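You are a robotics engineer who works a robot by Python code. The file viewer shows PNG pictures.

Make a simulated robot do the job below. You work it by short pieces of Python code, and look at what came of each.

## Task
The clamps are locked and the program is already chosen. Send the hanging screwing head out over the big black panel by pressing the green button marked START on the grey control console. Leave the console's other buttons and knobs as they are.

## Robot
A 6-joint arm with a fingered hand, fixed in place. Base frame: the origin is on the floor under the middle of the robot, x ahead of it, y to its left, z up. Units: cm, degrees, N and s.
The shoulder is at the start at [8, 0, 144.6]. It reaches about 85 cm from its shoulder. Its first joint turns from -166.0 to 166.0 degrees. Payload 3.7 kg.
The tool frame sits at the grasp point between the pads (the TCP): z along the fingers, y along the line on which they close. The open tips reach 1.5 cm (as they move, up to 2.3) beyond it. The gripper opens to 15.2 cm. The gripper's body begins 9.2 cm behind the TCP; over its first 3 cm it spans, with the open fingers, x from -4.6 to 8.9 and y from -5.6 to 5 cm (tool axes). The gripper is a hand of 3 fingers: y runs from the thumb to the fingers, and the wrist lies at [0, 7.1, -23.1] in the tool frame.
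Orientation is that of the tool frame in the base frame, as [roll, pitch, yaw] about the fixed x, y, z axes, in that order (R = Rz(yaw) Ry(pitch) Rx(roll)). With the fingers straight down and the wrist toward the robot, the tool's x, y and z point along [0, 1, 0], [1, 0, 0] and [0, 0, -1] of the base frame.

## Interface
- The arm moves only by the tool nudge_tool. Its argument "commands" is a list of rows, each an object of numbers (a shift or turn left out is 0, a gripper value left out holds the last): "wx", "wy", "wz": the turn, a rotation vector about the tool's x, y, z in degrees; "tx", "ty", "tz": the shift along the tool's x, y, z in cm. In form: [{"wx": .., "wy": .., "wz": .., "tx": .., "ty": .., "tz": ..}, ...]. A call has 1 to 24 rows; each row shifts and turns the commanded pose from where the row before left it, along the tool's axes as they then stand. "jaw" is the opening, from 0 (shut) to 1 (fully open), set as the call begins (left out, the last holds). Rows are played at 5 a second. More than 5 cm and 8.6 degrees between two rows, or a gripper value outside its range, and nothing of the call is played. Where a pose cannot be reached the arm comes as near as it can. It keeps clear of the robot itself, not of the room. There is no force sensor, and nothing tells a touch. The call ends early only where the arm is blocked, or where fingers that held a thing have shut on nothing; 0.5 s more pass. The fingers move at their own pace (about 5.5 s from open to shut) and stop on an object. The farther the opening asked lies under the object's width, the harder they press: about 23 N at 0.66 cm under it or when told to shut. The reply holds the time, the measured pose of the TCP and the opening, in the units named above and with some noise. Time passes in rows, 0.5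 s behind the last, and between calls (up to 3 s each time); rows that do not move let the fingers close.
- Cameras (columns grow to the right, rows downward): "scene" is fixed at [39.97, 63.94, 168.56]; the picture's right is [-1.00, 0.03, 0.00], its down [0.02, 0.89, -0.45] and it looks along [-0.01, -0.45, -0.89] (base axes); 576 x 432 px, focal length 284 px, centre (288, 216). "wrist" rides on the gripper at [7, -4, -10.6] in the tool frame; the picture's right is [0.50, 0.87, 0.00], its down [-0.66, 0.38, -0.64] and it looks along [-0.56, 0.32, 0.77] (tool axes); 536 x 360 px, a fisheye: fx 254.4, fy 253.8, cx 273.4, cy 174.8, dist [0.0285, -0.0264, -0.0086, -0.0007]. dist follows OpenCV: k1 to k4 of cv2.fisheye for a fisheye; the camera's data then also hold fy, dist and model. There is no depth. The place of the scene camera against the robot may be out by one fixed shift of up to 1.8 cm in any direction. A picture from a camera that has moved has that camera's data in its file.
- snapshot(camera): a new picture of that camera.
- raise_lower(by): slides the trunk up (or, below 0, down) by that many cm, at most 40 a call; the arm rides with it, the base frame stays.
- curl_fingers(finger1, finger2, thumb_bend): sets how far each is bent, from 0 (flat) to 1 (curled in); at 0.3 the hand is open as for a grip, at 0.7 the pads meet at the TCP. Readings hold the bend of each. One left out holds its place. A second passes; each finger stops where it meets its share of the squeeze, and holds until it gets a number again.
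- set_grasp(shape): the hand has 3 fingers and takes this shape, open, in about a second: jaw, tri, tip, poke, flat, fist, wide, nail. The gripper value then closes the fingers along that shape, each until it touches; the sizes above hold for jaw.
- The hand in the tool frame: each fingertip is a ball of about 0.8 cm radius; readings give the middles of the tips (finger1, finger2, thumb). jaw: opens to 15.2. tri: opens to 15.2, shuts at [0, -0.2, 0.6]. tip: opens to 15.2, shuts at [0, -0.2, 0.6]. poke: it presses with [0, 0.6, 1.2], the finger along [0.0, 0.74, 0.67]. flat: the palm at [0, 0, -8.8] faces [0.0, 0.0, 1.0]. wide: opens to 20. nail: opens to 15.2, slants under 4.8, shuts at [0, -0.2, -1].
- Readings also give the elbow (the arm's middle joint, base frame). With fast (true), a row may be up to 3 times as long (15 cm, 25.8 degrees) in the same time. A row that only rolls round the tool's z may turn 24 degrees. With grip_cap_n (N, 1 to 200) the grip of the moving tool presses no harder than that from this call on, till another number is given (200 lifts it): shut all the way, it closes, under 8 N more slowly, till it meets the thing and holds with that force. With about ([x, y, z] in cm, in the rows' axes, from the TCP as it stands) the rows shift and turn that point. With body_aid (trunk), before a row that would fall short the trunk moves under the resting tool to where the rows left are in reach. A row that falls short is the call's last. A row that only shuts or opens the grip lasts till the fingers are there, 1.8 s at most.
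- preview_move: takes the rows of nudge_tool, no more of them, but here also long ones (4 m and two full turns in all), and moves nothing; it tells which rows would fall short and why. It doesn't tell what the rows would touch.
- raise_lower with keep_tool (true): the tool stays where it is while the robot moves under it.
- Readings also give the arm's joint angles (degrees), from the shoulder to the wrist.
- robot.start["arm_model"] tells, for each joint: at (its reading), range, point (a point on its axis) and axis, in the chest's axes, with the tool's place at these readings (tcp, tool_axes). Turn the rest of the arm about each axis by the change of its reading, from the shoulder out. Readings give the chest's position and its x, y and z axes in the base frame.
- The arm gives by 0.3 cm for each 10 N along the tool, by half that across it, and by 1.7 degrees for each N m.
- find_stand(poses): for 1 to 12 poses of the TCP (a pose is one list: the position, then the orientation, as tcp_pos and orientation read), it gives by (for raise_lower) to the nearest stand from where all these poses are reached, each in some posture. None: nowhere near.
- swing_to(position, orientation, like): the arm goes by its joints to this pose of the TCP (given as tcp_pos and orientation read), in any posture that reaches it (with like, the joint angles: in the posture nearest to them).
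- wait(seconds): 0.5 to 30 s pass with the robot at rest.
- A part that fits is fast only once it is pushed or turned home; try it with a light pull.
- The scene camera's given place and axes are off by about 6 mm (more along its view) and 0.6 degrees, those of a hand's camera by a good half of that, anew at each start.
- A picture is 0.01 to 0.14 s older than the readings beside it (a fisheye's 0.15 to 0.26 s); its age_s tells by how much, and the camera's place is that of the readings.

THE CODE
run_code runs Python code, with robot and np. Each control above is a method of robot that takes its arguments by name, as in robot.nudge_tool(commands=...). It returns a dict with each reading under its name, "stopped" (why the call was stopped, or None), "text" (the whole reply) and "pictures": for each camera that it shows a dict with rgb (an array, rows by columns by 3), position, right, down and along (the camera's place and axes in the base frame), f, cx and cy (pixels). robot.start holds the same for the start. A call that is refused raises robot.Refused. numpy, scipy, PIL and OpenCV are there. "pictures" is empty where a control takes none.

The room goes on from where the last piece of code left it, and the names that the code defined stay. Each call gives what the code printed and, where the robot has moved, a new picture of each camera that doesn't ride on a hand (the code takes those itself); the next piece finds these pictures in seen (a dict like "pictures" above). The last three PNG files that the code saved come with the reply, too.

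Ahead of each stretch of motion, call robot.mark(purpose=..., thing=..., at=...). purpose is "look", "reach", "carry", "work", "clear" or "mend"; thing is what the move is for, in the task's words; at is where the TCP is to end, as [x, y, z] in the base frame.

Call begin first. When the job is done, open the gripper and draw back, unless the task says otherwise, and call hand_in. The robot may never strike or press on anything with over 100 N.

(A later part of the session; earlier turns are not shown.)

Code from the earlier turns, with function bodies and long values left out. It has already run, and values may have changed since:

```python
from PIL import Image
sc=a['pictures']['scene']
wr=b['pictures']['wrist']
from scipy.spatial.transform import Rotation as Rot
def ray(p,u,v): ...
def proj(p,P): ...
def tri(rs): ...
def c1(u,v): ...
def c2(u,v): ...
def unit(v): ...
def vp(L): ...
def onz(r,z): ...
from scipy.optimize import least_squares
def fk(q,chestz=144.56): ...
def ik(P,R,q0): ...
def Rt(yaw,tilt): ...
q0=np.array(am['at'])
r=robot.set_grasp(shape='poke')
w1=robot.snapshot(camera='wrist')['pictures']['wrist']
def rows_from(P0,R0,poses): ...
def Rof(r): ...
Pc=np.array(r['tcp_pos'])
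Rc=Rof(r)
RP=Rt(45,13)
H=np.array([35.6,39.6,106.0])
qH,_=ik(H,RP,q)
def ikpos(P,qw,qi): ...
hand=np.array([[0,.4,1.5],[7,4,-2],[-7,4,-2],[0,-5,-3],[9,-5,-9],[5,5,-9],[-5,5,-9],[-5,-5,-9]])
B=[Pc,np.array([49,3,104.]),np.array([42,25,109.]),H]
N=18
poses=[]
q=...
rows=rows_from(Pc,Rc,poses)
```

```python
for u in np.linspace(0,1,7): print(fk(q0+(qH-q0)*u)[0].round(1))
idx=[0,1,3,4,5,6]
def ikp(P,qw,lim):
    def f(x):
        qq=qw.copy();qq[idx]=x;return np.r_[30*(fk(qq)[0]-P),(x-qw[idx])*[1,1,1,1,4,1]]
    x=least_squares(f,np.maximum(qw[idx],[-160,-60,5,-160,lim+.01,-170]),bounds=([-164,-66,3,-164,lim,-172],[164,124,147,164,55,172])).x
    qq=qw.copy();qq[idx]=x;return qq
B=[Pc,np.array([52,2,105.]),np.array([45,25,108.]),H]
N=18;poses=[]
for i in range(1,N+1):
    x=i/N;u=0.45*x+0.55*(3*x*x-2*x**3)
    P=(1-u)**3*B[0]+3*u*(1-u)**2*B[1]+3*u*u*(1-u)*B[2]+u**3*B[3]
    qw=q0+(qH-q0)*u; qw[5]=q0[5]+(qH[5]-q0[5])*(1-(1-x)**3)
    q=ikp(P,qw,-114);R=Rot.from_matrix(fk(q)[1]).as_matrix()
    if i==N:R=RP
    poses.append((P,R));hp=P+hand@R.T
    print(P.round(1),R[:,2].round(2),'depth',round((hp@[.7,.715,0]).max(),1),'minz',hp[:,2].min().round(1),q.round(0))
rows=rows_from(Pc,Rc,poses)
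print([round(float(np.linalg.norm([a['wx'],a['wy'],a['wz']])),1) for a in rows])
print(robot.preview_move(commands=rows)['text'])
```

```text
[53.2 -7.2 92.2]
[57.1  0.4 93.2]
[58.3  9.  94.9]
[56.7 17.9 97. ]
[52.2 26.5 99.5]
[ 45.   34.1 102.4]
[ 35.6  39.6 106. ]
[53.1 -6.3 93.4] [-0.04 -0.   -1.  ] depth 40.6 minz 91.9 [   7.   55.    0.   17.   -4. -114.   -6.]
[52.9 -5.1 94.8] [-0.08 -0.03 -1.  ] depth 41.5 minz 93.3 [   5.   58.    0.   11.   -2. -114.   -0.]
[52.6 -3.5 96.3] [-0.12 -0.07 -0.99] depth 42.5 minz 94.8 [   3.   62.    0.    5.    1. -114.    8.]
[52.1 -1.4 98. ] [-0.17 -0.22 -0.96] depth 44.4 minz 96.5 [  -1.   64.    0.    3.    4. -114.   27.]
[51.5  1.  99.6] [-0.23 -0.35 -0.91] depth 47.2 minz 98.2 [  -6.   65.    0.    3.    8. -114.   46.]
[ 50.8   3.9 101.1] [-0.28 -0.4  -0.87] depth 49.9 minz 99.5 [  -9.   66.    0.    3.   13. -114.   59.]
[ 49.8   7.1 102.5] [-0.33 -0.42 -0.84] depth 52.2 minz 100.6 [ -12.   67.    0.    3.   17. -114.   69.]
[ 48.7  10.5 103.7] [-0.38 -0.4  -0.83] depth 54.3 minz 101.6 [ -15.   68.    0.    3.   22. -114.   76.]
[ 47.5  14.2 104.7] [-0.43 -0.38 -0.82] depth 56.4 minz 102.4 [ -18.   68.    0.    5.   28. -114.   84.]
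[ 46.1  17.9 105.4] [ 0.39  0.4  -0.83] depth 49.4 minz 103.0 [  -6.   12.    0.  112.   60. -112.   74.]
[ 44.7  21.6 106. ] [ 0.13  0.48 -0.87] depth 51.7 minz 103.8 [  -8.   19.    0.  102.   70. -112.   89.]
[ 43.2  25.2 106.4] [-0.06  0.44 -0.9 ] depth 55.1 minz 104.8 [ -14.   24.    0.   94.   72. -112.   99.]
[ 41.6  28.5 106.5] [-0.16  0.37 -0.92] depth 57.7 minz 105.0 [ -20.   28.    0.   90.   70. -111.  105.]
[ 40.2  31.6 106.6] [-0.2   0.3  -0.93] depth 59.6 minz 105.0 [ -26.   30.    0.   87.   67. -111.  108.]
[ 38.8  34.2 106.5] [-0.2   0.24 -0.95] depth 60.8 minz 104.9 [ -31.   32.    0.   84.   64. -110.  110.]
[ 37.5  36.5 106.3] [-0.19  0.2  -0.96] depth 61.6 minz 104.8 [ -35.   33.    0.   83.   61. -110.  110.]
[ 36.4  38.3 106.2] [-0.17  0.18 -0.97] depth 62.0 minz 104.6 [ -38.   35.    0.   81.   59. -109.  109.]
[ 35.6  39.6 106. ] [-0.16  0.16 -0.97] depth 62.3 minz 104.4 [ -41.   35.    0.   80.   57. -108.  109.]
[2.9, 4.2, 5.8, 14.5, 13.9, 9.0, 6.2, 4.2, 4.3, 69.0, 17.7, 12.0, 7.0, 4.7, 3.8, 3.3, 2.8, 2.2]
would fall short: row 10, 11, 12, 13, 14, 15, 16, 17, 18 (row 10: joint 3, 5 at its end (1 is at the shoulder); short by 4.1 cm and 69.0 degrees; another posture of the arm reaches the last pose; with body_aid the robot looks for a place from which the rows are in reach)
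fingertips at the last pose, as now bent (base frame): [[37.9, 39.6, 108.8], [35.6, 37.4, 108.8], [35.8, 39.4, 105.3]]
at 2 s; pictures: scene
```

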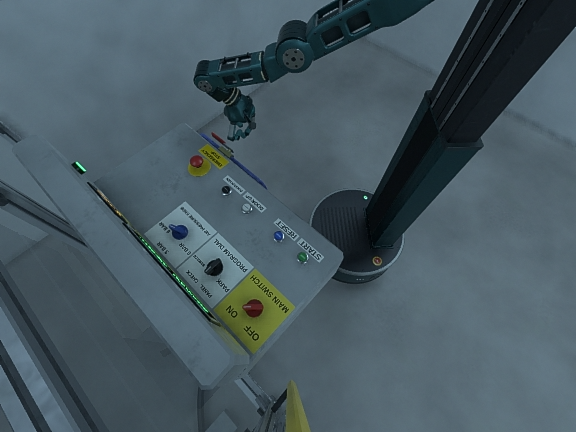

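```python
from scipy.optimize import minimize
E2=np.array([.7,.715,0])
def clear(P,R):
    hp=P+hand@R.T
    d=hp@E2
    c1_=np.hypot(np.maximum(44.8-d,0),np.maximum(hp[:,2]-95.5,0))+np.minimum(np.maximum(44.8-d,hp[:,2]-95.5),0)
    c2_=np.hypot(np.maximum(51-d,0),np.maximum(hp[:,2]-97.5,0))
    c3_=np.linalg.norm(hp-[66.5,9.6,98],axis=1)-2.5
    return min(c1_.min(),c2_.min(),c3_.min())
def qpath(x,u):
    a=q0+(qH-q0)/3;b=q0+2*(qH-q0)/3
    a[idx]+=x[:6];b[idx]+=x[6:]
    return (1-u)**3*q0+3*u*(1-u)**2*a+3*u*u*(1-u)*b+u**3*qH
us=np.linspace(0,1,15)
def res(x):
    Q=np.array([qpath(x,u) for u in us]);F=[fk(q) for q in Q]
    P=np.array([f[0] for f in F])
    return np.r_[np.diff(P,axis=0).ravel(),0.35*np.diff(Q,axis=0).ravel(),[8*max(0,6.0-clear(f[0],f[1])) for f in F[1:]],5*np.maximum(0,-113.8-Q[1:,5])]
xo=least_squares(res,np.array([5,10,0,0,0,0,0,5,0,0,0,0.]),max_nfev=40).x
N=19;poses=[]
for i in range(1,N+1):
    x=i/N;u=0.45*x+0.55*(3*x*x-2*x**3)
    q=qpath(xo,u);P,R,_=fk(q);R=Rot.from_matrix(R).as_matrix()
    if i==N:P,R=H,RP
    poses.append((P,R));print(P.round(1),R[:,2].round(2),round(clear(P,R),1),q.round(0))
rows=rows_from(Pc,Rc,poses)
print([round(float(np.linalg.norm([a['tx'],a['ty'],a['tz']])),1) for a in rows])
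print([round(float(np.linalg.norm([a['wx'],a['wy'],a['wz']])),1) for a in rows])
print(robot.preview_move(commands=rows)['text'])
```

```text
[56.2 -6.1 94.5] [ 0.06  0.03 -1.  ] 2.6 [   8.   53.    0.   25.   -1. -115.   -5.]
[59.3 -4.6 97.4] [ 0.13  0.07 -0.99] 5.0 [   7.   56.    0.   25.    5. -114.   -0.]
[ 62.3  -2.7 100.5] [ 0.2   0.11 -0.97] 4.5 [   7.   59.    0.   25.   11. -114.    5.]
[ 64.9  -0.3 103.7] [ 0.26  0.15 -0.96] 6.8 [   6.   62.    0.   26.   18. -113.   12.]
[ 66.6   2.6 106.5] [ 0.29  0.19 -0.94] 7.5 [   5.   64.    0.   27.   25. -113.   19.]
[ 67.4   5.9 108.6] [ 0.3   0.23 -0.93] 7.6 [   3.   64.    0.   29.   32. -113.   27.]
[ 67.3   9.6 109.9] [ 0.28  0.26 -0.92] 8.2 [   0.   64.    0.   32.   38. -113.   35.]
[ 66.1  13.5 110.4] [ 0.24  0.3  -0.92] 9.3 [  -2.   62.    0.   36.   43. -113.   43.]
[ 64.1  17.3 110.2] [ 0.18  0.32 -0.93] 9.4 [  -6.   60.    0.   40.   48. -114.   52.]
[ 61.2  21.1 109.4] [ 0.11  0.33 -0.94] 10.5 [  -9.   56.    0.   44.   52. -114.   60.]
[ 57.8  24.5 108.3] [ 0.03  0.32 -0.95] 9.3 [ -13.   53.    0.   49.   55. -114.   69.]
[ 54.   27.5 107.2] [-0.04  0.3  -0.95] 8.2 [ -17.   49.    0.   54.   57. -114.   76.]
[ 50.2  30.1 106.2] [-0.1   0.27 -0.96] 7.2 [ -21.   45.    0.   59.   58. -113.   83.]
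[ 46.6  32.2 105.4] [-0.14  0.24 -0.96] 6.4 [ -25.   42.    0.   64.   59. -113.   90.]
[ 43.4  34.1 105. ] [-0.17  0.21 -0.96] 6.0 [ -29.   40.    0.   69.   59. -112.   95.]
[ 40.6  35.7 104.9] [-0.18  0.18 -0.97] 5.9 [ -33.   38.    0.   72.   59. -111.  100.]
[ 38.5  37.2 105.1] [-0.18  0.17 -0.97] 6.1 [ -36.   36.    0.   76.   58. -110.  104.]
[ 36.8  38.5 105.5] [-0.17  0.16 -0.97] 6.5 [ -39.   36.    0.   78.   58. -109.  107.]
[ 35.6  39.6 106. ] [-0.16  0.16 -0.97] 6.9 [ -41.   35.    0.   80.   57. -108.  109.]
[3.8, 4.5, 4.8, 4.7, 4.4, 4.0, 3.9, 4.1, 4.4, 4.8, 5.0, 4.9, 4.7, 4.3, 3.7, 3.2, 2.6, 2.2, 1.7]
[5.5, 6.4, 6.8, 6.8, 6.4, 5.9, 5.4, 5.1, 5.0, 5.0, 4.8, 4.5, 3.9, 3.2, 2.4, 1.6, 1.0, 0.6, 0.6]
every row is in reach
fingertips at the last pose, as now bent (base frame): [[37.8, 39.6, 108.8], [35.6, 37.4, 108.8], [35.8, 39.4, 105.3]]
at 2 s; pictures: scene
```

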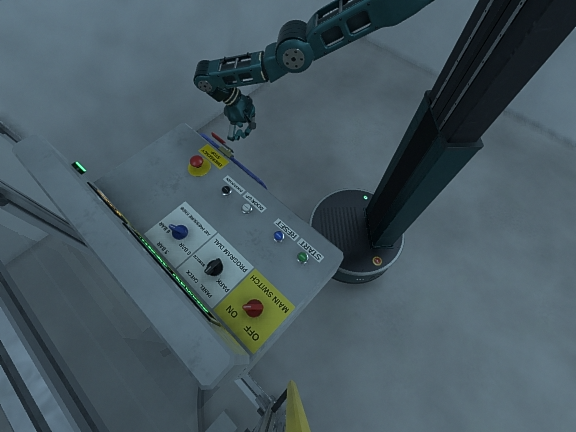

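```python
from math import comb
RP=Rt(30,13);qH,_=ik(H,RP,qH)
def qpath(x,u):
    C=[q0+(qH-q0)*k/4 for k in range(5)]
    for k in range(3): C[k+1][idx]+=x[6*k:6*k+6]
    return sum(comb(4,k)*u**k*(1-u)**(4-k)*C[k] for k in range(5))
us=np.linspace(0,1,21)
def res(x):
    Q=np.array([qpath(x,u) for u in us]);F=[fk(q) for q in Q]
    P=np.array([f[0] for f in F])
    return np.r_[np.diff(P,axis=0).ravel(),0.22*np.diff(Q,axis=0).ravel(),[4*max(0,min(6.5,4.5+10*u)-clear(f[0],f[1])) for f,u in zip(F[1:],us[1:])],3*np.maximum(0,-113.8-Q[1:,5])]
xo=least_squares(res,np.array([5,-20,35,10,0,0, 5,-20,40,15,0,0, 0,-10,20,5,0,0.]),max_nfev=40).x
N=22;poses=[]
for i in range(1,N+1):
    x=i/N;u=0.5*x+0.5*(3*x*x-2*x**3)
    q=qpath(xo,u);P,R,_=fk(q);R=Rot.from_matrix(R).as_matrix()
    if i==N:P,R=H,RP
    poses.append((P,R));print(P.round(1),R[:,2].round(2),round(clear(P,R),1),q.round(0),fk(q)[2][3].round(0))
rows=rows_from(Pc,Rc,poses)
print([round(float(np.linalg.norm([a['tx'],a['ty'],a['tz']])),1) for a in rows])
print([round(float(np.linalg.norm([a['wx'],a['wy'],a['wz']])),1) for a in rows])
print(robot.preview_move(commands=rows)['text'])
```

```text
[53.2 -7.3 91.1] [ 0.04  0.01 -1.  ] 4.9 [  10.   47.    0.   29.    0. -115.   -2.] [ 35.  -5. 124.]
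[53.1 -7.4 90.1] [ 0.07  0.03 -1.  ] 5.0 [  12.   44.    0.   34.    7. -114.    6.] [ 34.  -5. 122.]
[52.9 -7.2 89.4] [ 0.11  0.04 -0.99] 5.4 [  13.   40.    0.   40.   14. -113.   15.] [ 32.  -6. 121.]
[52.7 -6.8 89.2] [ 0.14  0.05 -0.99] 5.8 [  15.   36.    0.   47.   21. -113.   25.] [ 30.  -6. 119.]
[52.3 -6.  89.5] [ 0.16  0.07 -0.98] 6.3 [  16.   32.    0.   55.   29. -113.   34.] [ 28.  -6. 117.]
[51.7 -4.7 90.4] [ 0.19  0.1  -0.98] 6.6 [  17.   28.    0.   64.   36. -113.   44.] [ 26.  -5. 116.]
[51.  -2.9 91.8] [ 0.2   0.14 -0.97] 6.6 [  17.   24.    0.   72.   42. -113.   53.] [ 24.  -5. 115.]
[50.  -0.6 93.6] [ 0.21  0.18 -0.96] 6.4 [  16.   20.    0.   81.   48. -113.   62.] [ 22.  -4. 114.]
[48.8  2.1 95.7] [ 0.21  0.21 -0.95] 6.5 [  14.   17.    0.   89.   53. -114.   71.] [ 21.  -3. 113.]
[47.5  5.  97.6] [ 0.2   0.25 -0.95] 6.9 [  11.   15.    0.   95.   57. -114.   79.] [ 20.  -2. 112.]
[46.1  8.1 99.5] [ 0.17  0.28 -0.94] 6.9 [   8.   14.    0.  101.   60. -114.   86.] [ 19.  -2. 112.]
[ 44.8  11.3 101. ] [ 0.14  0.3  -0.94] 6.4 [   3.   13.    0.  104.   62. -114.   92.] [ 19.  -1. 112.]
[ 43.6  14.5 102.3] [ 0.1   0.31 -0.94] 6.4 [  -2.   14.    0.  106.   63. -113.   97.] [ 19.   0. 112.]
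[ 42.6  17.8 103.2] [ 0.06  0.31 -0.95] 6.5 [  -7.   15.    0.  107.   63. -112.  102.] [ 20.   1. 112.]
[ 41.6  21.1 104. ] [ 0.02  0.31 -0.95] 6.9 [ -12.   16.    0.  106.   63. -111.  106.] [ 21.   3. 113.]
[ 40.7  24.5 104.5] [-0.02  0.29 -0.96] 7.3 [ -18.   19.    0.  104.   62. -110.  109.] [ 22.   4. 113.]
[ 39.8  27.8 105. ] [-0.05  0.28 -0.96] 6.7 [ -23.   21.    0.  102.   61. -108.  112.] [ 22.   6. 114.]
[ 38.8  30.9 105.3] [-0.08  0.26 -0.96] 6.5 [ -28.   23.    0.   99.   59. -106.  115.] [ 23.   8. 115.]
[ 37.9  33.6 105.6] [-0.1   0.24 -0.97] 6.5 [ -32.   25.    0.   96.   57. -105.  117.] [ 23.   9. 115.]
[ 37.   36.1 105.7] [-0.11  0.22 -0.97] 6.7 [ -36.   27.    0.   94.   56. -103.  118.] [ 23.  11. 116.]
[ 36.2  38.1 105.9] [-0.11  0.2  -0.97] 6.8 [ -39.   29.    0.   92.   54. -101.  119.] [ 23.  12. 116.]
[ 35.6  39.6 106. ] [-0.11  0.19 -0.97] 6.9 [ -41.   30.    0.   90.   53. -100.  120.] [ 23.  13. 117.]
[1.2, 1.0, 0.7, 0.5, 1.0, 1.7, 2.4, 3.1, 3.5, 3.8, 3.8, 3.8, 3.7, 3.6, 3.6, 3.5, 3.4, 3.2, 3.0, 2.6, 2.1, 1.7]
[8.7, 10.0, 10.7, 10.7, 10.0, 8.8, 7.1, 5.4, 3.7, 2.6, 2.1, 2.3, 2.6, 2.9, 2.9, 2.8, 2.5, 2.1, 1.7, 1.2, 0.9, 0.6]
every row is in reach
fingertips at the last pose, as now bent (base frame): [[37.7, 39.0, 108.8], [35.0, 37.4, 108.8], [35.7, 39.4, 105.3]]
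at 2 s; pictures: scene
```

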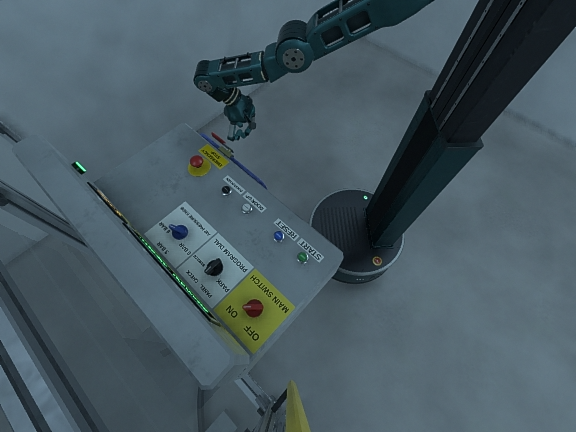

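```python
print('valve corner',tri([ray(sc,170+412/8,110+287/8),ray(wr,1157/3,500/3)]),'lever grip start',tri([ray(sc,170+438/8,110+260/8),ray(wr,1075/3,500/3)]))
def clearv(P,R):
    hp=P+hand@R.T;d=hp@E2
    return (np.hypot(np.maximum(37-d,0),np.maximum(hp[:,2]-90,0))+np.minimum(np.maximum(37-d,hp[:,2]-90),0)).min()
def res(x):
    Q=np.array([qpath(x,u) for u in us]);F=[fk(q) for q in Q]
    P=np.array([f[0] for f in F])
    return np.r_[np.diff(P,axis=0).ravel(),0.2*np.diff(Q,axis=0).ravel(),[3*max(0,min(6.,3.8+4*u)-clear(f[0],f[1])) for f,u in zip(F[1:],us[1:])],[3*max(0,4.3-clearv(f[0],f[1])) for f in F[1:]],3*np.maximum(0,92.2-P[:,2]),3*np.maximum(0,-114.3-Q[1:,5])]
xo=least_squares(res,xo,max_nfev=50).x
# even timing by path measure
uu=np.linspace(0,1,201);F=[fk(qpath(xo,u)) for u in uu]
ds=[np.hypot(np.linalg.norm(F[i+1][0]-F[i][0])/5,np.degrees(Rot.from_matrix(F[i][1].T@F[i+1][1]).magnitude())/8.6) for i in range(200)]
S=np.r_[0,np.cumsum(ds)];print(S[-1])
N=23;poses=[]
for i in range(1,N+1):
    x=i/N;u=np.interp((0.5*x+0.5*(3*x*x-2*x**3))*S[-1],S,uu)
    q=qpath(xo,u);P,R,_=fk(q);R=Rot.from_matrix(R).as_matrix()
    if i==N:P,R=H,RP
    poses.append((P,R));print(P.round(1),R[:,2].round(2),round(clear(P,R),1),round(clearv(P,R),1),q.round(0))
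rows=rows_from(Pc,Rc,poses)
print([round(float(np.linalg.norm([a['tx'],a['ty'],a['tz']])),1) for a in rows])
print([round(float(np.linalg.norm([a['wx'],a['wy'],a['wz']])),1) for a in rows])
print(robot.preview_move(commands=rows)['text'])
```

```text
valve corner (array([62.487, -5.601, 87.984]), [0.3914945310749407, 0.3914945310749521]) lever grip start (array([61.428, -7.447, 87.189]), [0.058653031209471795, 0.058653031209478304])
20.421083052400864
[53.4 -7.1 92.2] [ 0.01 -0.01 -1.  ] 4.6 4.2 [   8.   50.    0.   25.   -3. -115.   -4.]
[53.5 -7.1 92.2] [ 0.01 -0.02 -1.  ] 4.3 4.1 [   8.   50.    0.   25.   -0. -115.    1.]
[53.7 -7.  92.3] [ 0.01 -0.04 -1.  ] 4.1 4.1 [   9.   50.    0.   26.    3. -115.    8.]
[53.8 -6.9 92.4] [ 0.   -0.06 -1.  ] 4.0 4.1 [   9.   50.    0.   26.    6. -114.   15.]
[53.9 -6.8 92.6] [-0.01 -0.08 -1.  ] 4.0 4.2 [   9.   50.    0.   27.   10. -114.   23.]
[53.9 -6.6 92.9] [-0.03 -0.1  -0.99] 4.1 4.3 [   9.   49.    0.   29.   14. -114.   31.]
[53.9 -6.2 93.4] [-0.06 -0.11 -0.99] 4.3 4.3 [   9.   48.    0.   31.   18. -114.   41.]
[53.9 -5.6 94. ] [-0.1  -0.12 -0.99] 4.6 4.3 [   9.   47.    0.   35.   22. -114.   51.]
[53.7 -4.6 94.7] [-0.14 -0.12 -0.98] 4.8 4.5 [   9.   46.    0.   39.   27. -114.   62.]
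[53.4 -3.1 95.8] [-0.18 -0.11 -0.98] 5.0 4.9 [   8.   44.    0.   45.   31. -114.   74.]
[52.9 -0.8 97.1] [-0.22 -0.09 -0.97] 5.0 5.8 [   6.   42.    0.   52.   35. -114.   87.]
[52.   2.5 98.8] [-0.26 -0.06 -0.97] 5.2 7.4 [   4.   39.    0.   61.   40. -114.  100.]
[ 50.6   6.9 100.6] [-0.27 -0.02 -0.96] 5.6 9.2 [  -0.   36.    0.   70.   44. -114.  112.]
[ 48.8  11.7 102.2] [-0.27  0.01 -0.96] 5.9 10.7 [  -5.   34.    0.   78.   47. -114.  119.]
[ 47.   16.2 103.2] [-0.27  0.03 -0.96] 6.3 11.7 [ -11.   32.    0.   82.   49. -113.  124.]
[ 45.3  20.2 103.9] [-0.25  0.04 -0.97] 6.5 12.4 [ -15.   31.    0.   85.   51. -112.  125.]
[ 43.7  23.9 104.3] [-0.24  0.06 -0.97] 6.5 12.8 [ -20.   31.    0.   86.   52. -111.  125.]
[ 42.1  27.3 104.6] [-0.22  0.08 -0.97] 6.1 13.1 [ -24.   31.    0.   87.   53. -110.  125.]
[ 40.6  30.4 104.8] [-0.2   0.1  -0.97] 5.9 13.3 [ -29.   31.    0.   87.   54. -108.  124.]
[ 39.1  33.2 105.1] [-0.18  0.12 -0.98] 6.0 13.5 [ -32.   31.    0.   88.   54. -106.  123.]
[ 37.8  35.7 105.3] [-0.16  0.14 -0.98] 6.3 13.8 [ -36.   30.    0.   88.   54. -104.  122.]
[ 36.6  37.9 105.6] [-0.14  0.17 -0.98] 6.6 14.1 [ -38.   30.    0.   89.   53. -102.  121.]
[ 35.6  39.6 106. ] [-0.11  0.19 -0.97] 6.9 14.4 [ -41.   30.    0.   90.   53. -100.  120.]
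[0.2, 0.2, 0.2, 0.2, 0.3, 0.4, 0.6, 0.9, 1.3, 1.9, 2.7, 3.8, 5.0, 5.3, 4.9, 4.4, 4.0, 3.7, 3.5, 3.2, 2.9, 2.5, 2.0]
[4.3, 5.2, 6.0, 6.8, 7.4, 8.0, 8.4, 8.7, 8.9, 8.8, 8.3, 6.9, 4.0, 1.7, 3.4, 4.5, 4.8, 4.7, 4.4, 4.0, 3.5, 3.0, 2.5]
every row is in reach
fingertips at the last pose, as now bent (base frame): [[37.8, 39.0, 108.8], [35.0, 37.4, 108.8], [35.7, 39.4, 105.3]]
at 2 s; pictures: scene
```

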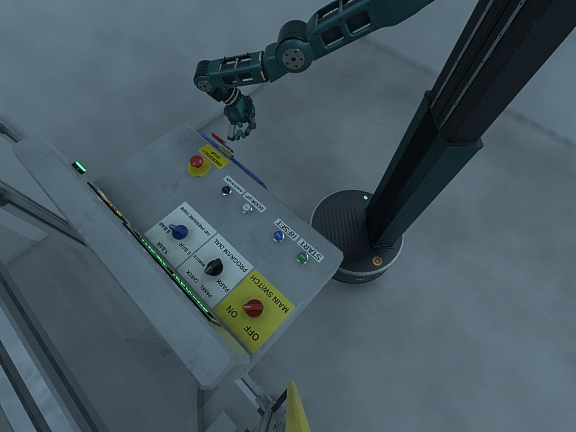

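```python
def res(x):
    Q=np.array([qpath(x,u) for u in us]);F=[fk(q) for q in Q]
    P=np.array([f[0] for f in F]);Rs=np.array([f[1].ravel() for f in F])*57.3/1.414*5/8.6
    return np.r_[np.diff(P,axis=0).ravel(),np.diff(Rs,axis=0).ravel(),3*np.diff(P,2,axis=0).ravel(),3*np.diff(Rs,2,axis=0).ravel(),0.1*np.diff(Q,axis=0).ravel(),[4*max(0,min(6.,3.0+4*u)-clear(f[0],f[1])) for f,u in zip(F[1:],us[1:])],[3*max(0,3.3-clearv(f[0],f[1])) for f in F[1:]],3*np.maximum(0,92.2-P[:,2]),3*np.maximum(0,-114.3-Q[1:,5])]
xo2=least_squares(res,xo,max_nfev=50).x
F=[fk(qpath(xo2,u)) for u in uu]
ds=[np.hypot(np.linalg.norm(F[i+1][0]-F[i][0])/5,np.degrees(Rot.from_matrix(F[i][1].T@F[i+1][1]).magnitude())/8.6) for i in range(200)]
S=np.r_[0,np.cumsum(ds)];print(S[-1])
N=22;poses=[]
for i in range(1,N+1):
    x=i/N;u=np.interp((0.6*x+0.4*(3*x*x-2*x**3))*S[-1],S,uu)
    q=qpath(xo2,u);P,R,_=fk(q);R=Rot.from_matrix(R).as_matrix()
    if i==N:P,R=H,RP
    poses.append((P,R));print(P.round(1),R[:,2].round(2),round(clear(P,R),1),round(clearv(P,R),1),q.round(0))
rows=rows_from(Pc,Rc,poses)
print([round(float(np.linalg.norm([a['tx'],a['ty'],a['tz']])),1) for a in rows])
print([round(float(np.linalg.norm([a['wx'],a['wy'],a['wz']])),1) for a in rows])
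print(robot.preview_move(commands=rows)['text'])
```

```text
13.879146516669513
[53.7 -6.2 93.5] [-0.02  0.01 -1.  ] 3.8 4.1 [   7.   54.    0.   20.   -3. -115.   -6.]
[54.1 -4.9 94.9] [-0.04  0.02 -1.  ] 2.8 4.1 [   6.   57.    0.   15.   -1. -114.   -3.]
[54.4 -3.3 96.3] [-0.06  0.03 -1.  ] 2.9 4.9 [   5.   61.    0.   10.    2. -114.    1.]
[54.6 -1.4 97.8] [-0.08  0.04 -1.  ] 4.1 6.2 [   3.   64.    0.    5.    5. -114.    5.]
[54.7  0.9 99.1] [-0.09  0.04 -0.99] 5.0 7.6 [   2.   67.    0.    2.    9. -113.    9.]
[ 54.7   3.4 100.4] [-0.11  0.05 -0.99] 4.8 8.8 [  -1.   69.    0.   -1.   12. -113.   14.]
[ 54.7   6.1 101.4] [-0.12  0.05 -0.99] 4.9 9.9 [  -3.   70.    0.   -2.   17. -113.   20.]
[ 54.7   9.  102.3] [-0.14  0.05 -0.99] 5.3 10.8 [  -5.   71.    0.   -1.   21. -114.   26.]
[ 54.6  12.  103. ] [-0.15  0.06 -0.99] 5.7 11.4 [  -8.   70.    0.    1.   25. -114.   33.]
[ 54.5  15.1 103.5] [-0.16  0.06 -0.99] 4.9 11.9 [ -11.   69.    0.    5.   30. -114.   40.]
[ 54.2  18.3 103.9] [-0.17  0.07 -0.98] 4.8 12.3 [ -13.   67.    0.   10.   35. -114.   48.]
[ 53.7  21.5 104.1] [-0.17  0.08 -0.98] 5.1 12.6 [ -16.   64.    0.   17.   39. -114.   56.]
[ 52.8  24.5 104.4] [-0.18  0.09 -0.98] 5.3 12.8 [ -19.   61.    0.   25.   44. -114.   65.]
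[ 51.5  27.4 104.6] [-0.18  0.1  -0.98] 5.6 13.1 [ -21.   57.    0.   34.   48. -114.   74.]
[ 49.7  29.9 104.8] [-0.18  0.11 -0.98] 5.8 13.3 [ -24.   52.    0.   44.   51. -113.   83.]
[ 47.6  32.1 105.1] [-0.17  0.12 -0.98] 6.0 13.5 [ -27.   48.    0.   54.   53. -112.   91.]
[ 45.3  33.8 105.3] [-0.17  0.13 -0.98] 6.2 13.7 [ -29.   44.    0.   62.   55. -110.   98.]
[ 43.   35.3 105.5] [-0.16  0.14 -0.98] 6.5 14.0 [ -32.   40.    0.   70.   56. -109.  104.]
[ 40.9  36.5 105.7] [-0.15  0.16 -0.98] 6.6 14.1 [ -34.   37.    0.   77.   56. -107.  110.]
[ 38.9  37.7 105.8] [-0.14  0.17 -0.98] 6.8 14.3 [ -37.   34.    0.   82.   55. -104.  114.]
[ 37.1  38.7 105.9] [-0.12  0.18 -0.98] 6.9 14.4 [ -39.   32.    0.   87.   54. -102.  118.]
[ 35.6  39.6 106. ] [-0.11  0.19 -0.97] 6.9 14.4 [ -41.   30.    0.   90.   53. -100.  120.]
[1.6, 1.9, 2.2, 2.4, 2.6, 2.8, 2.9, 3.0, 3.1, 3.2, 3.2, 3.2, 3.2, 3.2, 3.1, 3.0, 2.9, 2.7, 2.5, 2.3, 2.0, 1.8]
[2.1, 2.3, 2.5, 2.7, 2.9, 3.1, 3.2, 3.4, 3.4, 3.5, 3.4, 3.4, 3.3, 3.2, 3.1, 3.0, 2.8, 2.6, 2.5, 2.3, 2.1, 1.8]
would fall short: row 7, 14, 15, 16, 17, 18, 19, 20, 21, 22 (row 7: joint 3, 5 at its end (1 is at the shoulder); short by 1.0 cm and 1.0 degrees; another posture of the arm reaches the last pose; with body_aid the robot looks for a place from which the rows are in reach)
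fingertips at the last pose, as now bent (base frame): [[37.8, 39.0, 108.8], [35.0, 37.4, 108.8], [35.7, 39.4, 105.3]]
at 2 s; pictures: scene
```

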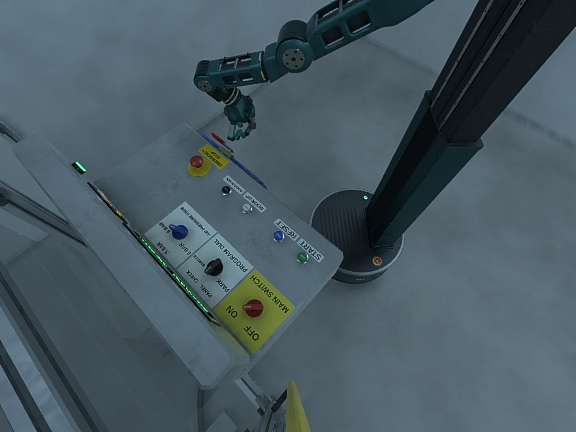

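```python
def res3(x):
    Q=np.array([qpath(x,u) for u in us]);F=[fk(q) for q in Q]
    P=np.array([f[0] for f in F]);Rs=np.array([f[1].ravel() for f in F])*57.3/1.414*5/8.6
    return np.r_[1.5*np.diff(P,axis=0).ravel(),0.7*np.diff(Rs,axis=0).ravel(),3*np.diff(P,2,axis=0).ravel(),1.5*np.diff(Rs,2,axis=0).ravel(),0.1*np.diff(Q,axis=0).ravel(),[5*max(0,min(6.,3.2+6*u)-clear(f[0],f[1])) for f,u in zip(F[1:],us[1:])],[3*max(0,3.5-clearv(f[0],f[1])) for f in F[1:]],3*np.maximum(0,92.2-P[:,2]),5*np.maximum(0,-114.2-Q[1:,5]),2*np.maximum(0,25.7+50*us-Q[:,3])]
xo3=least_squares(res3,xo,max_nfev=50).x
F=[fk(qpath(xo3,u)) for u in uu]
ds=[np.hypot(np.linalg.norm(F[i+1][0]-F[i][0])/5,np.degrees(Rot.from_matrix(F[i][1].T@F[i+1][1]).magnitude())/8.6) for i in range(200)]
S=np.r_[0,np.cumsum(ds)];print(S[-1])
N=24;poses=[]
for i in range(1,N+1):
    x=i/N;u=np.interp((0.6*x+0.4*(3*x*x-2*x**3))*S[-1],S,uu)
    q=qpath(xo3,u);P,R,_=fk(q);R=Rot.from_matrix(R).as_matrix()
    if i==N:P,R=H,RP
    poses.append((P,R));print(P.round(1),R[:,2].round(2),round(clear(P,R),1),round(clearv(P,R),1),q.round(0))
rows=rows_from(Pc,Rc,poses)
print([round(float(np.linalg.norm([a['tx'],a['ty'],a['tz']])),1) for a in rows])
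print([round(float(np.linalg.norm([a['wx'],a['wy'],a['wz']])),1) for a in rows])
print(robot.preview_move(commands=rows)['text'])
```

```text
17.62980823304621
[53.8 -7.6 92.1] [ 0.04  0.01 -1.  ] 4.7 4.4 [   9.   49.    0.   28.   -3. -115.   -7.]
[54.4 -7.9 92. ] [ 0.08  0.03 -1.  ] 4.6 4.3 [  10.   47.    0.   32.   -0. -115.   -4.]
[55.  -8.3 91.8] [ 0.13  0.04 -0.99] 4.4 4.0 [  12.   45.    0.   36.    3. -114.   -1.]
[55.5 -8.5 91.7] [ 0.18  0.04 -0.98] 4.3 3.8 [  13.   43.    0.   41.    6. -114.    2.]
[55.9 -8.5 91.8] [ 0.24  0.04 -0.97] 4.3 3.5 [  14.   39.    0.   48.   10. -114.    7.]
[56.1 -8.2 91.9] [ 0.29  0.04 -0.96] 4.3 3.2 [  15.   36.    0.   55.   14. -114.   12.]
[55.8 -7.5 92.4] [ 0.35  0.03 -0.94] 4.4 3.0 [  15.   31.    0.   64.   19. -114.   18.]
[55.2 -6.1 93.1] [ 0.39  0.02 -0.92] 4.8 2.9 [  14.   26.    0.   73.   23. -114.   26.]
[54.1 -4.  94.2] [ 0.42  0.02 -0.91] 5.5 3.4 [  13.   21.    0.   83.   28. -114.   34.]
[52.6 -1.5 95.5] [ 0.44  0.02 -0.9 ] 6.4 4.4 [  11.   17.    0.   92.   32. -114.   43.]
[50.9  1.4 97. ] [ 0.45  0.03 -0.89] 7.5 5.7 [   8.   13.    0.  100.   35. -114.   52.]
[49.   4.6 98.4] [ 0.44  0.04 -0.9 ] 7.0 7.1 [   4.   11.    0.  107.   38. -114.   61.]
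[47.2  7.9 99.7] [ 0.42  0.07 -0.91] 6.4 8.4 [  -1.    9.    0.  112.   41. -114.   69.]
[ 45.5  11.3 100.9] [ 0.38  0.09 -0.92] 6.1 9.5 [  -5.    8.    0.  115.   43. -113.   78.]
[ 43.9  14.7 101.8] [ 0.34  0.11 -0.93] 5.9 10.4 [ -11.    9.    0.  117.   44. -113.   86.]
[ 42.6  18.1 102.6] [ 0.29  0.14 -0.95] 5.9 11.2 [ -16.   10.    0.  117.   46. -112.   93.]
[ 41.4  21.4 103.2] [ 0.24  0.15 -0.96] 6.3 11.8 [ -20.   12.    0.  115.   47. -111.  100.]
[ 40.4  24.6 103.8] [ 0.18  0.17 -0.97] 6.8 12.3 [ -25.   15.    0.  113.   48. -109.  105.]
[ 39.4  27.7 104.3] [ 0.13  0.18 -0.98] 6.3 12.8 [ -29.   17.    0.  110.   49. -108.  109.]
[ 38.5  30.6 104.7] [ 0.07  0.18 -0.98] 6.1 13.2 [ -32.   20.    0.  106.   49. -106.  113.]
[ 37.7  33.2 105.1] [ 0.02  0.19 -0.98] 6.2 13.6 [ -35.   23.    0.  102.   50. -105.  116.]
[ 36.9  35.6 105.5] [-0.03  0.19 -0.98] 6.5 14.0 [ -37.   25.    0.   98.   51. -103.  118.]
[ 36.2  37.8 105.8] [-0.07  0.19 -0.98] 6.7 14.2 [ -39.   28.    0.   94.   52. -102.  119.]
[ 35.6  39.6 106. ] [-0.11  0.19 -0.97] 6.9 14.4 [ -41.   30.    0.   90.   53. -100.  120.]
[0.7, 0.7, 0.7, 0.6, 0.4, 0.4, 0.9, 1.7, 2.6, 3.2, 3.7, 3.9, 4.0, 4.0, 3.9, 3.7, 3.6, 3.4, 3.3, 3.1, 2.8, 2.6, 2.3, 1.9]
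[3.9, 4.5, 5.1, 5.6, 6.1, 6.4, 6.6, 6.4, 5.7, 4.9, 4.1, 3.5, 3.2, 3.2, 3.3, 3.4, 3.4, 3.3, 3.2, 3.1, 2.9, 2.8, 2.6, 2.4]
every row is in reach
fingertips at the last pose, as now bent (base frame): [[37.8, 39.1, 108.8], [35.0, 37.5, 108.8], [35.7, 39.4, 105.3]]
at 2 s; pictures: scene
```

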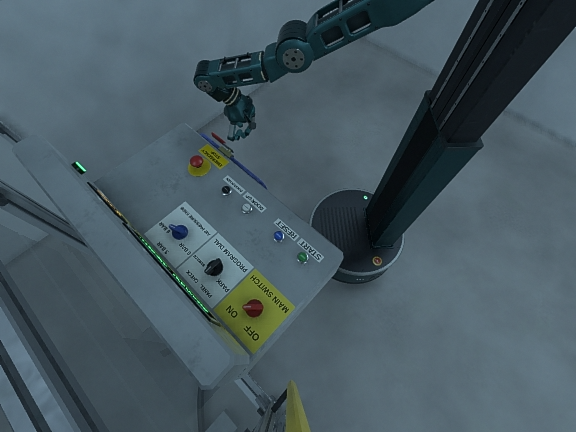

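```python
xm=0.55*xo+0.3*xo3
def qp2(u):
    q=qpath(xm,u)
    q[1]+=44*u*(1-u)**5+6*u*(1-u)
    return q
F=[fk(qp2(u)) for u in uu]
ds=[np.hypot(np.linalg.norm(F[i+1][0]-F[i][0])/5,np.degrees(Rot.from_matrix(F[i][1].T@F[i+1][1]).magnitude())/8.6) for i in range(200)]
S=np.r_[0,np.cumsum(ds)];print(S[-1])
N=23;poses=[]
for i in range(1,N+1):
    x=i/N;u=np.interp((0.5*x+0.5*(3*x*x-2*x**3))*S[-1],S,uu)
    q=qp2(u);P,R,_=fk(q);R=Rot.from_matrix(R).as_matrix()
    if i==N:P,R=H,RP
    poses.append((P,R));print(P.round(1),R[:,2].round(2),round(clear(P,R),1),round(clearv(P,R),1),q.round(0))
rows=rows_from(Pc,Rc,poses)
print([round(float(np.linalg.norm([a['tx'],a['ty'],a['tz']])),1) for a in rows])
print([round(float(np.linalg.norm([a['wx'],a['wy'],a['wz']])),1) for a in rows])
print(robot.preview_move(commands=rows)['text'])
```

```text
18.291338917220397
[54.  -7.2 92.7] [ 0.02 -0.01 -1.  ] 4.3 4.2 [   8.   50.    0.   26.   -4. -115.   -5.]
[54.9 -7.3 93.2] [ 0.05 -0.01 -1.  ] 3.6 3.9 [   8.   51.    0.   27.   -1. -115.   -1.]
[55.9 -7.3 93.8] [ 0.07 -0.02 -1.  ] 3.0 3.7 [   9.   51.    0.   28.    2. -115.    4.]
[56.8 -7.3 94.3] [ 0.1  -0.04 -0.99] 2.6 3.6 [   9.   51.    0.   30.    5. -114.    9.]
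[57.7 -7.2 94.9] [ 0.12 -0.05 -0.99] 2.6 3.8 [   9.   50.    0.   32.    8. -114.   16.]
[58.4 -7.  95.4] [ 0.14 -0.07 -0.99] 2.9 4.1 [  10.   49.    0.   36.   12. -114.   23.]
[58.9 -6.5 95.9] [ 0.15 -0.09 -0.99] 3.4 4.6 [   9.   48.    0.   40.   16. -114.   31.]
[59.1 -5.7 96.4] [ 0.15 -0.1  -0.98] 3.9 5.0 [   9.   46.    0.   45.   20. -114.   41.]
[58.8 -4.2 97. ] [ 0.14 -0.11 -0.98] 4.5 5.5 [   8.   43.    0.   52.   25. -114.   51.]
[58.1 -2.  97.6] [ 0.12 -0.11 -0.99] 5.0 6.1 [   6.   40.    0.   60.   29. -114.   62.]
[56.8  1.1 98.3] [ 0.11 -0.09 -0.99] 4.6 6.9 [   4.   36.    0.   68.   33. -114.   73.]
[55.1  4.8 99.2] [ 0.09 -0.07 -0.99] 3.8 7.8 [   0.   33.    0.   76.   37. -113.   83.]
[ 53.1   8.8 100.2] [ 0.07 -0.03 -1.  ] 3.6 8.7 [  -4.   30.    0.   82.   40. -113.   92.]
[ 51.1  12.9 101.2] [ 0.05 -0.   -1.  ] 4.2 9.7 [  -8.   28.    0.   87.   43. -113.   99.]
[ 49.1  16.9 102.1] [ 0.03  0.03 -1.  ] 5.1 10.6 [ -13.   27.    0.   91.   45. -112.  105.]
[ 47.1  20.7 102.9] [ 0.01  0.06 -1.  ] 5.1 11.4 [ -17.   27.    0.   92.   47. -111.  109.]
[ 45.2  24.3 103.6] [-0.01  0.08 -1.  ] 5.0 12.0 [ -22.   27.    0.   93.   48. -110.  112.]
[ 43.3  27.6 104.1] [-0.03  0.11 -0.99] 5.2 12.6 [ -26.   27.    0.   93.   50. -108.  114.]
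[ 41.6  30.6 104.6] [-0.05  0.13 -0.99] 5.6 13.1 [ -29.   28.    0.   93.   51. -107.  116.]
[ 39.8  33.4 105.1] [-0.07  0.14 -0.99] 6.0 13.5 [ -33.   29.    0.   92.   51. -105.  118.]
[ 38.3  35.8 105.4] [-0.09  0.16 -0.98] 6.4 13.9 [ -36.   29.    0.   91.   52. -103.  119.]
[ 36.8  37.9 105.7] [-0.1   0.18 -0.98] 6.7 14.2 [ -39.   30.    0.   91.   52. -102.  120.]
[ 35.6  39.6 106. ] [-0.11  0.19 -0.97] 6.9 14.4 [ -41.   30.    0.   90.   53. -100.  120.]
[0.9, 1.0, 1.1, 1.1, 1.0, 0.9, 0.9, 1.0, 1.6, 2.4, 3.4, 4.2, 4.6, 4.7, 4.6, 4.4, 4.1, 3.8, 3.6, 3.3, 2.9, 2.5, 2.1]
[3.5, 4.3, 5.1, 5.8, 6.4, 7.0, 7.4, 7.7, 7.7, 7.3, 6.2, 4.6, 3.1, 2.2, 2.3, 2.6, 2.8, 2.8, 2.6, 2.3, 2.0, 1.6, 1.3]
every row is in reach
fingertips at the last pose, as now bent (base frame): [[37.8, 39.0, 108.8], [35.0, 37.4, 108.8], [35.7, 39.4, 105.3]]
at 2 s; pictures: scene
```

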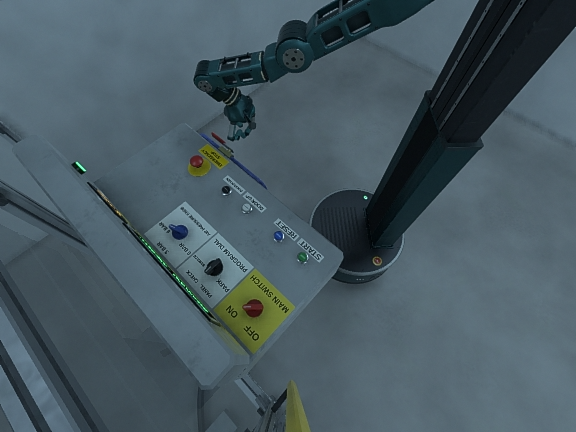

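```python
xm=0.7*xo+0.3*xo3
def qp2(u):
    q=qpath(xm,u)
    q[1]+=16*u*(1-u)**5+5*u*(1-u)
    return q
F=[fk(qp2(u)) for u in uu]
ds=[np.hypot(np.linalg.norm(F[i+1][0]-F[i][0])/5,np.degrees(Rot.from_matrix(F[i][1].T@F[i+1][1]).magnitude())/8.6) for i in range(200)]
S=np.r_[0,np.cumsum(ds)];print(S[-1])
N=24;poses=[];cl=[]
for i in range(1,N+1):
    x=i/N;u=np.interp((0.6*x+0.4*(3*x*x-2*x**3))*S[-1],S,uu)
    q=qp2(u);P,R,_=fk(q);R=Rot.from_matrix(R).as_matrix()
    if i==N:P,R=H,RP
    poses.append((P,R));cl.append(min(clear(P,R),clearv(P,R)));print(P.round(1),round(cl[-1],1),q.round(0))
rows=rows_from(Pc,Rc,poses)
pv=robot.preview_move(commands=rows)['text'];print(pv)
ok=pv.startswith('every row') and min(cl)>3.3 and min(cl[10:])>5
if ok:
    robot.mark(purpose='reach',thing='green START button',at=H.tolist())
    r=robot.nudge_tool(commands=rows);print(r['text'])
    w2=robot.snapshot(camera='wrist')['pictures']['wrist']
    Image.fromarray(w2['rgb']).resize((1608,1080),Image.LANCZOS).save('wr.png')
```

```text
19.036730428027525
[53.7 -7.3 92.4] 4.4 [   8.   50.    0.   26.   -3. -115.   -4.]
[54.3 -7.3 92.6] 4.1 [   9.   50.    0.   27.   -0. -115.    0.]
[54.8 -7.4 92.9] 3.7 [   9.   50.    0.   28.    3. -115.    6.]
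[55.3 -7.5 93.1] 3.5 [  10.   50.    0.   29.    6. -114.   12.]
[55.8 -7.5 93.4] 3.3 [  10.   49.    0.   32.   10. -114.   18.]
[56.2 -7.4 93.7] 3.2 [  11.   48.    0.   34.   13. -114.   25.]
[56.4 -7.2 94.1] 3.3 [  11.   47.    0.   38.   17. -114.   33.]
[56.6 -6.7 94.6] 3.6 [  11.   45.    0.   43.   21. -114.   42.]
[56.5 -5.8 95.2] 3.9 [  10.   43.    0.   48.   25. -114.   52.]
[56.1 -4.4 95.9] 4.3 [  10.   40.    0.   55.   29. -114.   62.]
[55.3 -2.2 96.9] 4.7 [   8.   37.    0.   63.   34. -114.   73.]
[54.1  0.8 98. ] 5.2 [   5.   34.    0.   71.   38. -114.   84.]
[52.5  4.5 99.3] 5.6 [   2.   31.    0.   79.   41. -114.   94.]
[ 50.8   8.4 100.6] 5.0 [  -2.   28.    0.   86.   44. -114.  102.]
[ 48.9  12.4 101.7] 5.1 [  -7.   27.    0.   90.   46. -114.  108.]
[ 47.2  16.3 102.6] 5.6 [ -11.   26.    0.   93.   48. -113.  112.]
[ 45.5  19.9 103.4] 6.3 [ -16.   26.    0.   95.   50. -112.  116.]
[ 43.9  23.4 104. ] 6.2 [ -20.   26.    0.   95.   51. -111.  118.]
[ 42.4  26.7 104.4] 5.9 [ -24.   27.    0.   95.   51. -110.  119.]
[ 40.9  29.7 104.8] 5.9 [ -28.   27.    0.   94.   52. -108.  120.]
[ 39.4  32.5 105.2] 6.1 [ -32.   28.    0.   93.   53. -106.  120.]
[ 38.1  35.2 105.5] 6.4 [ -35.   29.    0.   92.   53. -104.  120.]
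[ 36.8  37.5 105.7] 6.7 [ -38.   30.    0.   91.   53. -102.  120.]
[ 35.6  39.6 106. ] 6.9 [ -41.   30.    0.   90.   53. -100.  120.]
every row is in reach
fingertips at the last pose, as now bent (base frame): [[37.8, 39.0, 108.8], [35.0, 37.4, 108.8], [35.7, 39.4, 105.3]]
at 2 s; pictures: scene
```

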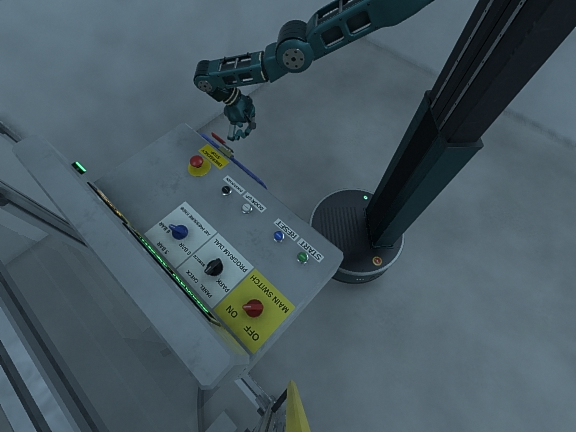

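```python
robot.mark(purpose='reach',thing='green START button',at=H.tolist())
r=robot.nudge_tool(commands=rows);print(r['text'])
w2=robot.snapshot(camera='wrist')['pictures']['wrist']
Image.fromarray(w2['rgb']).resize((1608,1080),Image.LANCZOS).save('wr.png')
```

```text
t: 6.9
tcp_pos: [35.34, 39.84, 106.04]
orientation: [-167.0, 0.1, 30.3]
finger_gap: 0.0
shape: poke
bend: [0.78, 0.78, 0.89]
fingertips: [[1.72, 0.94, -3.19], [-1.69, 1.03, -3.32], [0.05, 0.04, 0.54]]
joint angles: [-41.2, 30.3, 0.0, 89.8, 52.9, -99.8, 120.7]
elbow: [23.28, 13.28, 117.0]
joints allow a turn about the tool's z of: [50.0, -30.0]
trunk travel left (down, up): [-80.6, 3.4]
chest position: [0.01, 0.11, 144.64]
chest axes: [[1.0, 0.0, 0.0002], [0.0, 1.0, -0.0005], [-0.0002, 0.0005, 1.0]]
at 7 s; pictures: scene, wr.png
```

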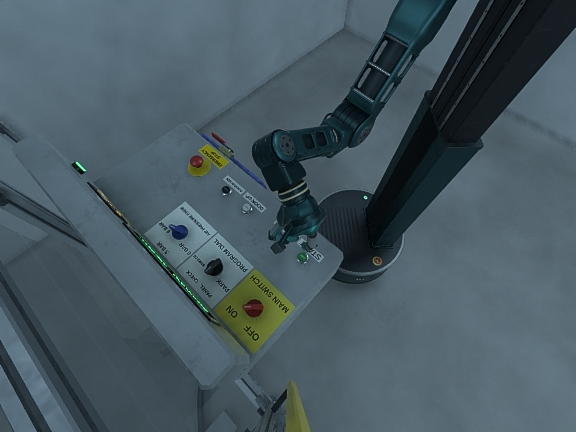

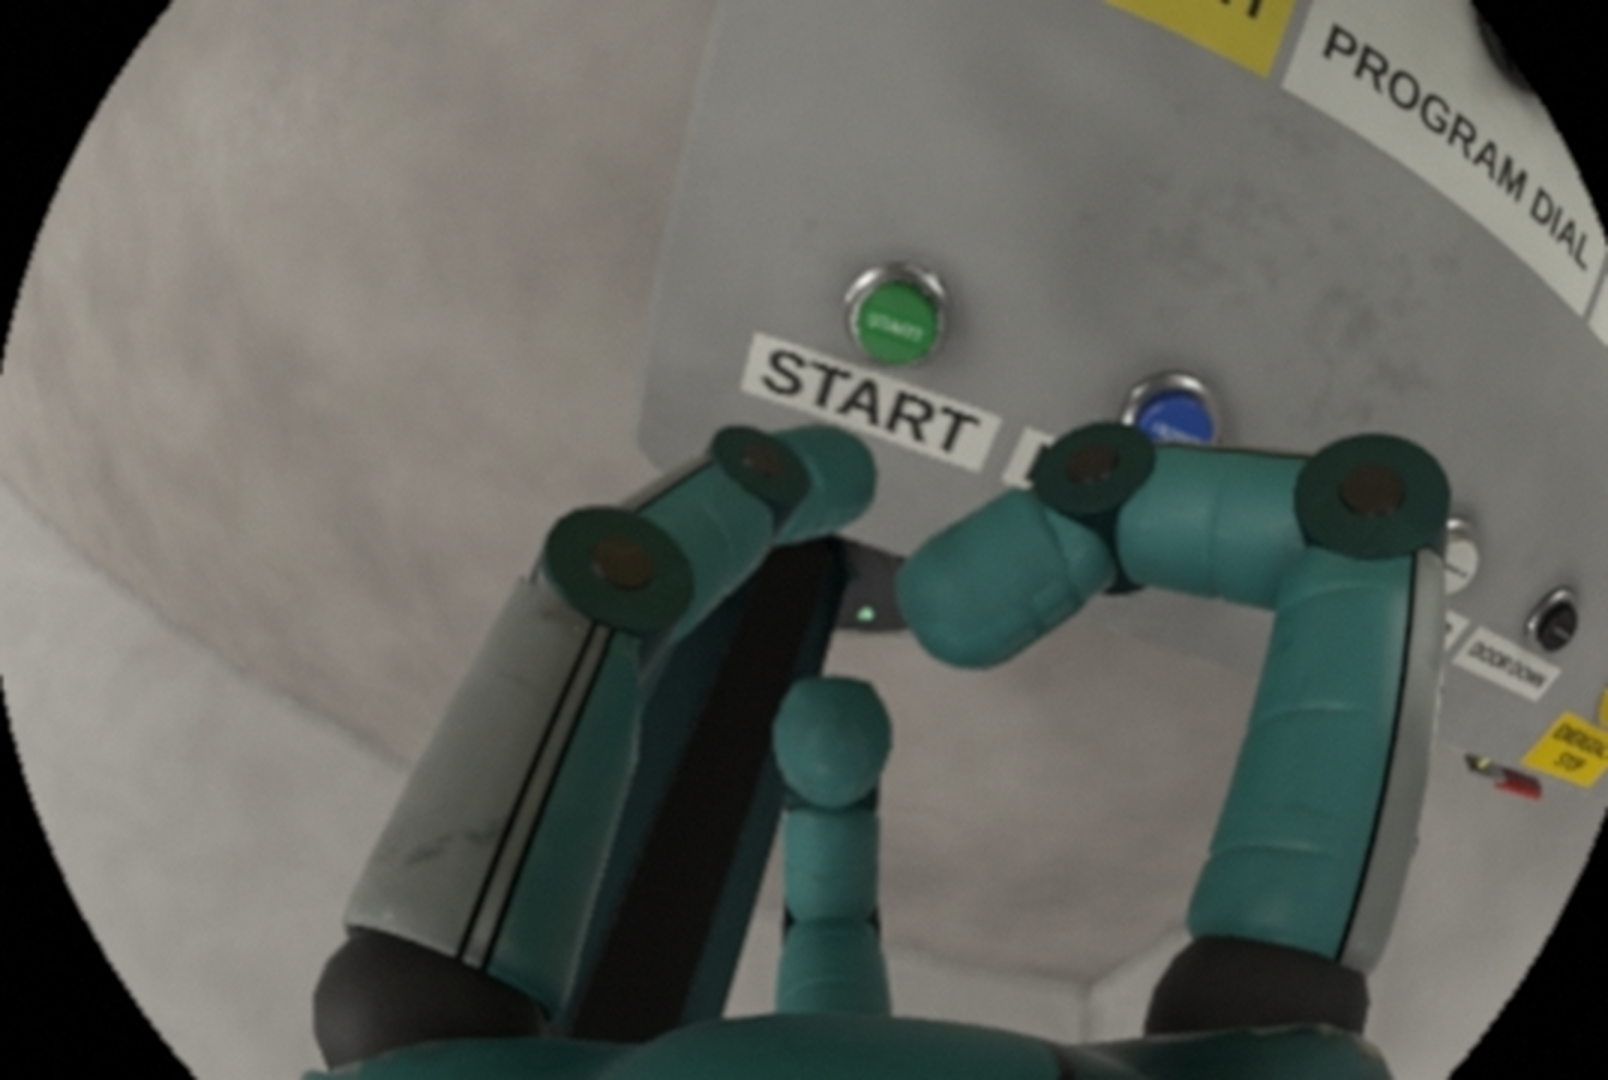

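```python
def W(p,u,v): return ray(p,u/3,v/3)
def C2(u,v): return ray(sc,170+u/8,110+v/8)
pairs=dict(yel=((1268,79),(682,1268)),prog=((1283,87),(672,1256)),prog2=((1585,318),(386,982)),st_tl=((756,333),(1198,1222)),st_tr=((1001,417),(1014,1062)),st_br=((980,472),(1051,1023)),st_bl=((741,389),(1234,1182)),dd_tr=((1560,672),(423,555)),dd_br=((1536,700),(459,520)),es_bl=((1523,763),(474,416)),es_br=((1590,789),(302,270)),btn=((896,325),(1059,1172)))
for k,(a,b) in pairs.items(): print(k,tri([W(w2,*a),C2(*b)]))
print('wrist-only corner',tri([W(w2,1590,789),W(wr,1490,610)]))
print('lever',tri([W(w2,1541,793),W(wr,1080,688)]))
for z in (95,96,97,98): print(z,onz(W(w2,896,325),z),np.linalg.norm(onz(W(w2,856,322),z)-onz(W(w2,937,326),z)))
Rn=Rof(r);T=r['tcp_pos']+Rn@r['fingertips'][2];print(T,proj(w2,T)*3, w2['position'])
for t in r['fingertips'][:2]: print(proj(w2,r['tcp_pos']+Rn@t)*3)
Image.fromarray(w2['rgb']).crop((240,70,360,190)).resize((1200,1200),Image.BICUBIC).save('wc.png')
```

```text
yel (array([48.306, 42.227, 94.794]), [0.31045060122749657, 0.31045060122748835])
prog (array([48.591, 41.907, 95.089]), [0.28841254645609715, 0.28841254645609077])
prog2 (array([58.41 , 32.233, 96.159]), [0.265425251465631, 0.26542525146563106])
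st_tl (array([30.714, 40.931, 93.947]), [0.1715114180577051, 0.17151141805769984])
st_tr (array([36.881, 35.358, 94.935]), [0.17548501813666087, 0.17548501813665193])
st_br (array([35.642, 34.275, 95.855]), [0.2278364588704953, 0.22783645887049825])
st_bl (array([29.463, 39.644, 94.538]), [0.26058511314083754, 0.26058511314083976])
dd_tr (array([58.452, 14.519, 95.857]), [0.22055553790175356, 0.220555537901754])
dd_br (array([57.284, 12.771, 95.555]), [0.17955353790268824, 0.17955353790271664])
es_bl (array([56.997,  8.216, 95.992]), [0.09177011467356583, 0.09177011467355058])
es_br (array([64.524,  0.551, 95.893]), [0.12104796525228297, 0.12104796525226323])
btn (array([35.435, 39.573, 95.516]), [0.16389040548182213, 0.1638904054818094])
wrist-only corner (array([65.172, -0.845, 95.393]), [0.12050350678541992, 0.12050350678541359])
lever (array([ 67.106, -13.386,  87.289]), [0.23580090375408175, 0.23580090375407486])
95 [35.228 39.294 95.   ] 2.4790655746417785
96 [35.477 39.538 96.   ] 2.3675466554046283
97 [35.725 39.782 97.   ] 2.2560277361674785
98 [35.973 40.026 98.   ] 2.144508816930331
[ 35.341  39.936 105.505] [819.965 473.197] [ 40.75  44.72 117.23]
[937.991 576.763]
[818.435 715.505]
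at 7 s; pictures: wc.png
```

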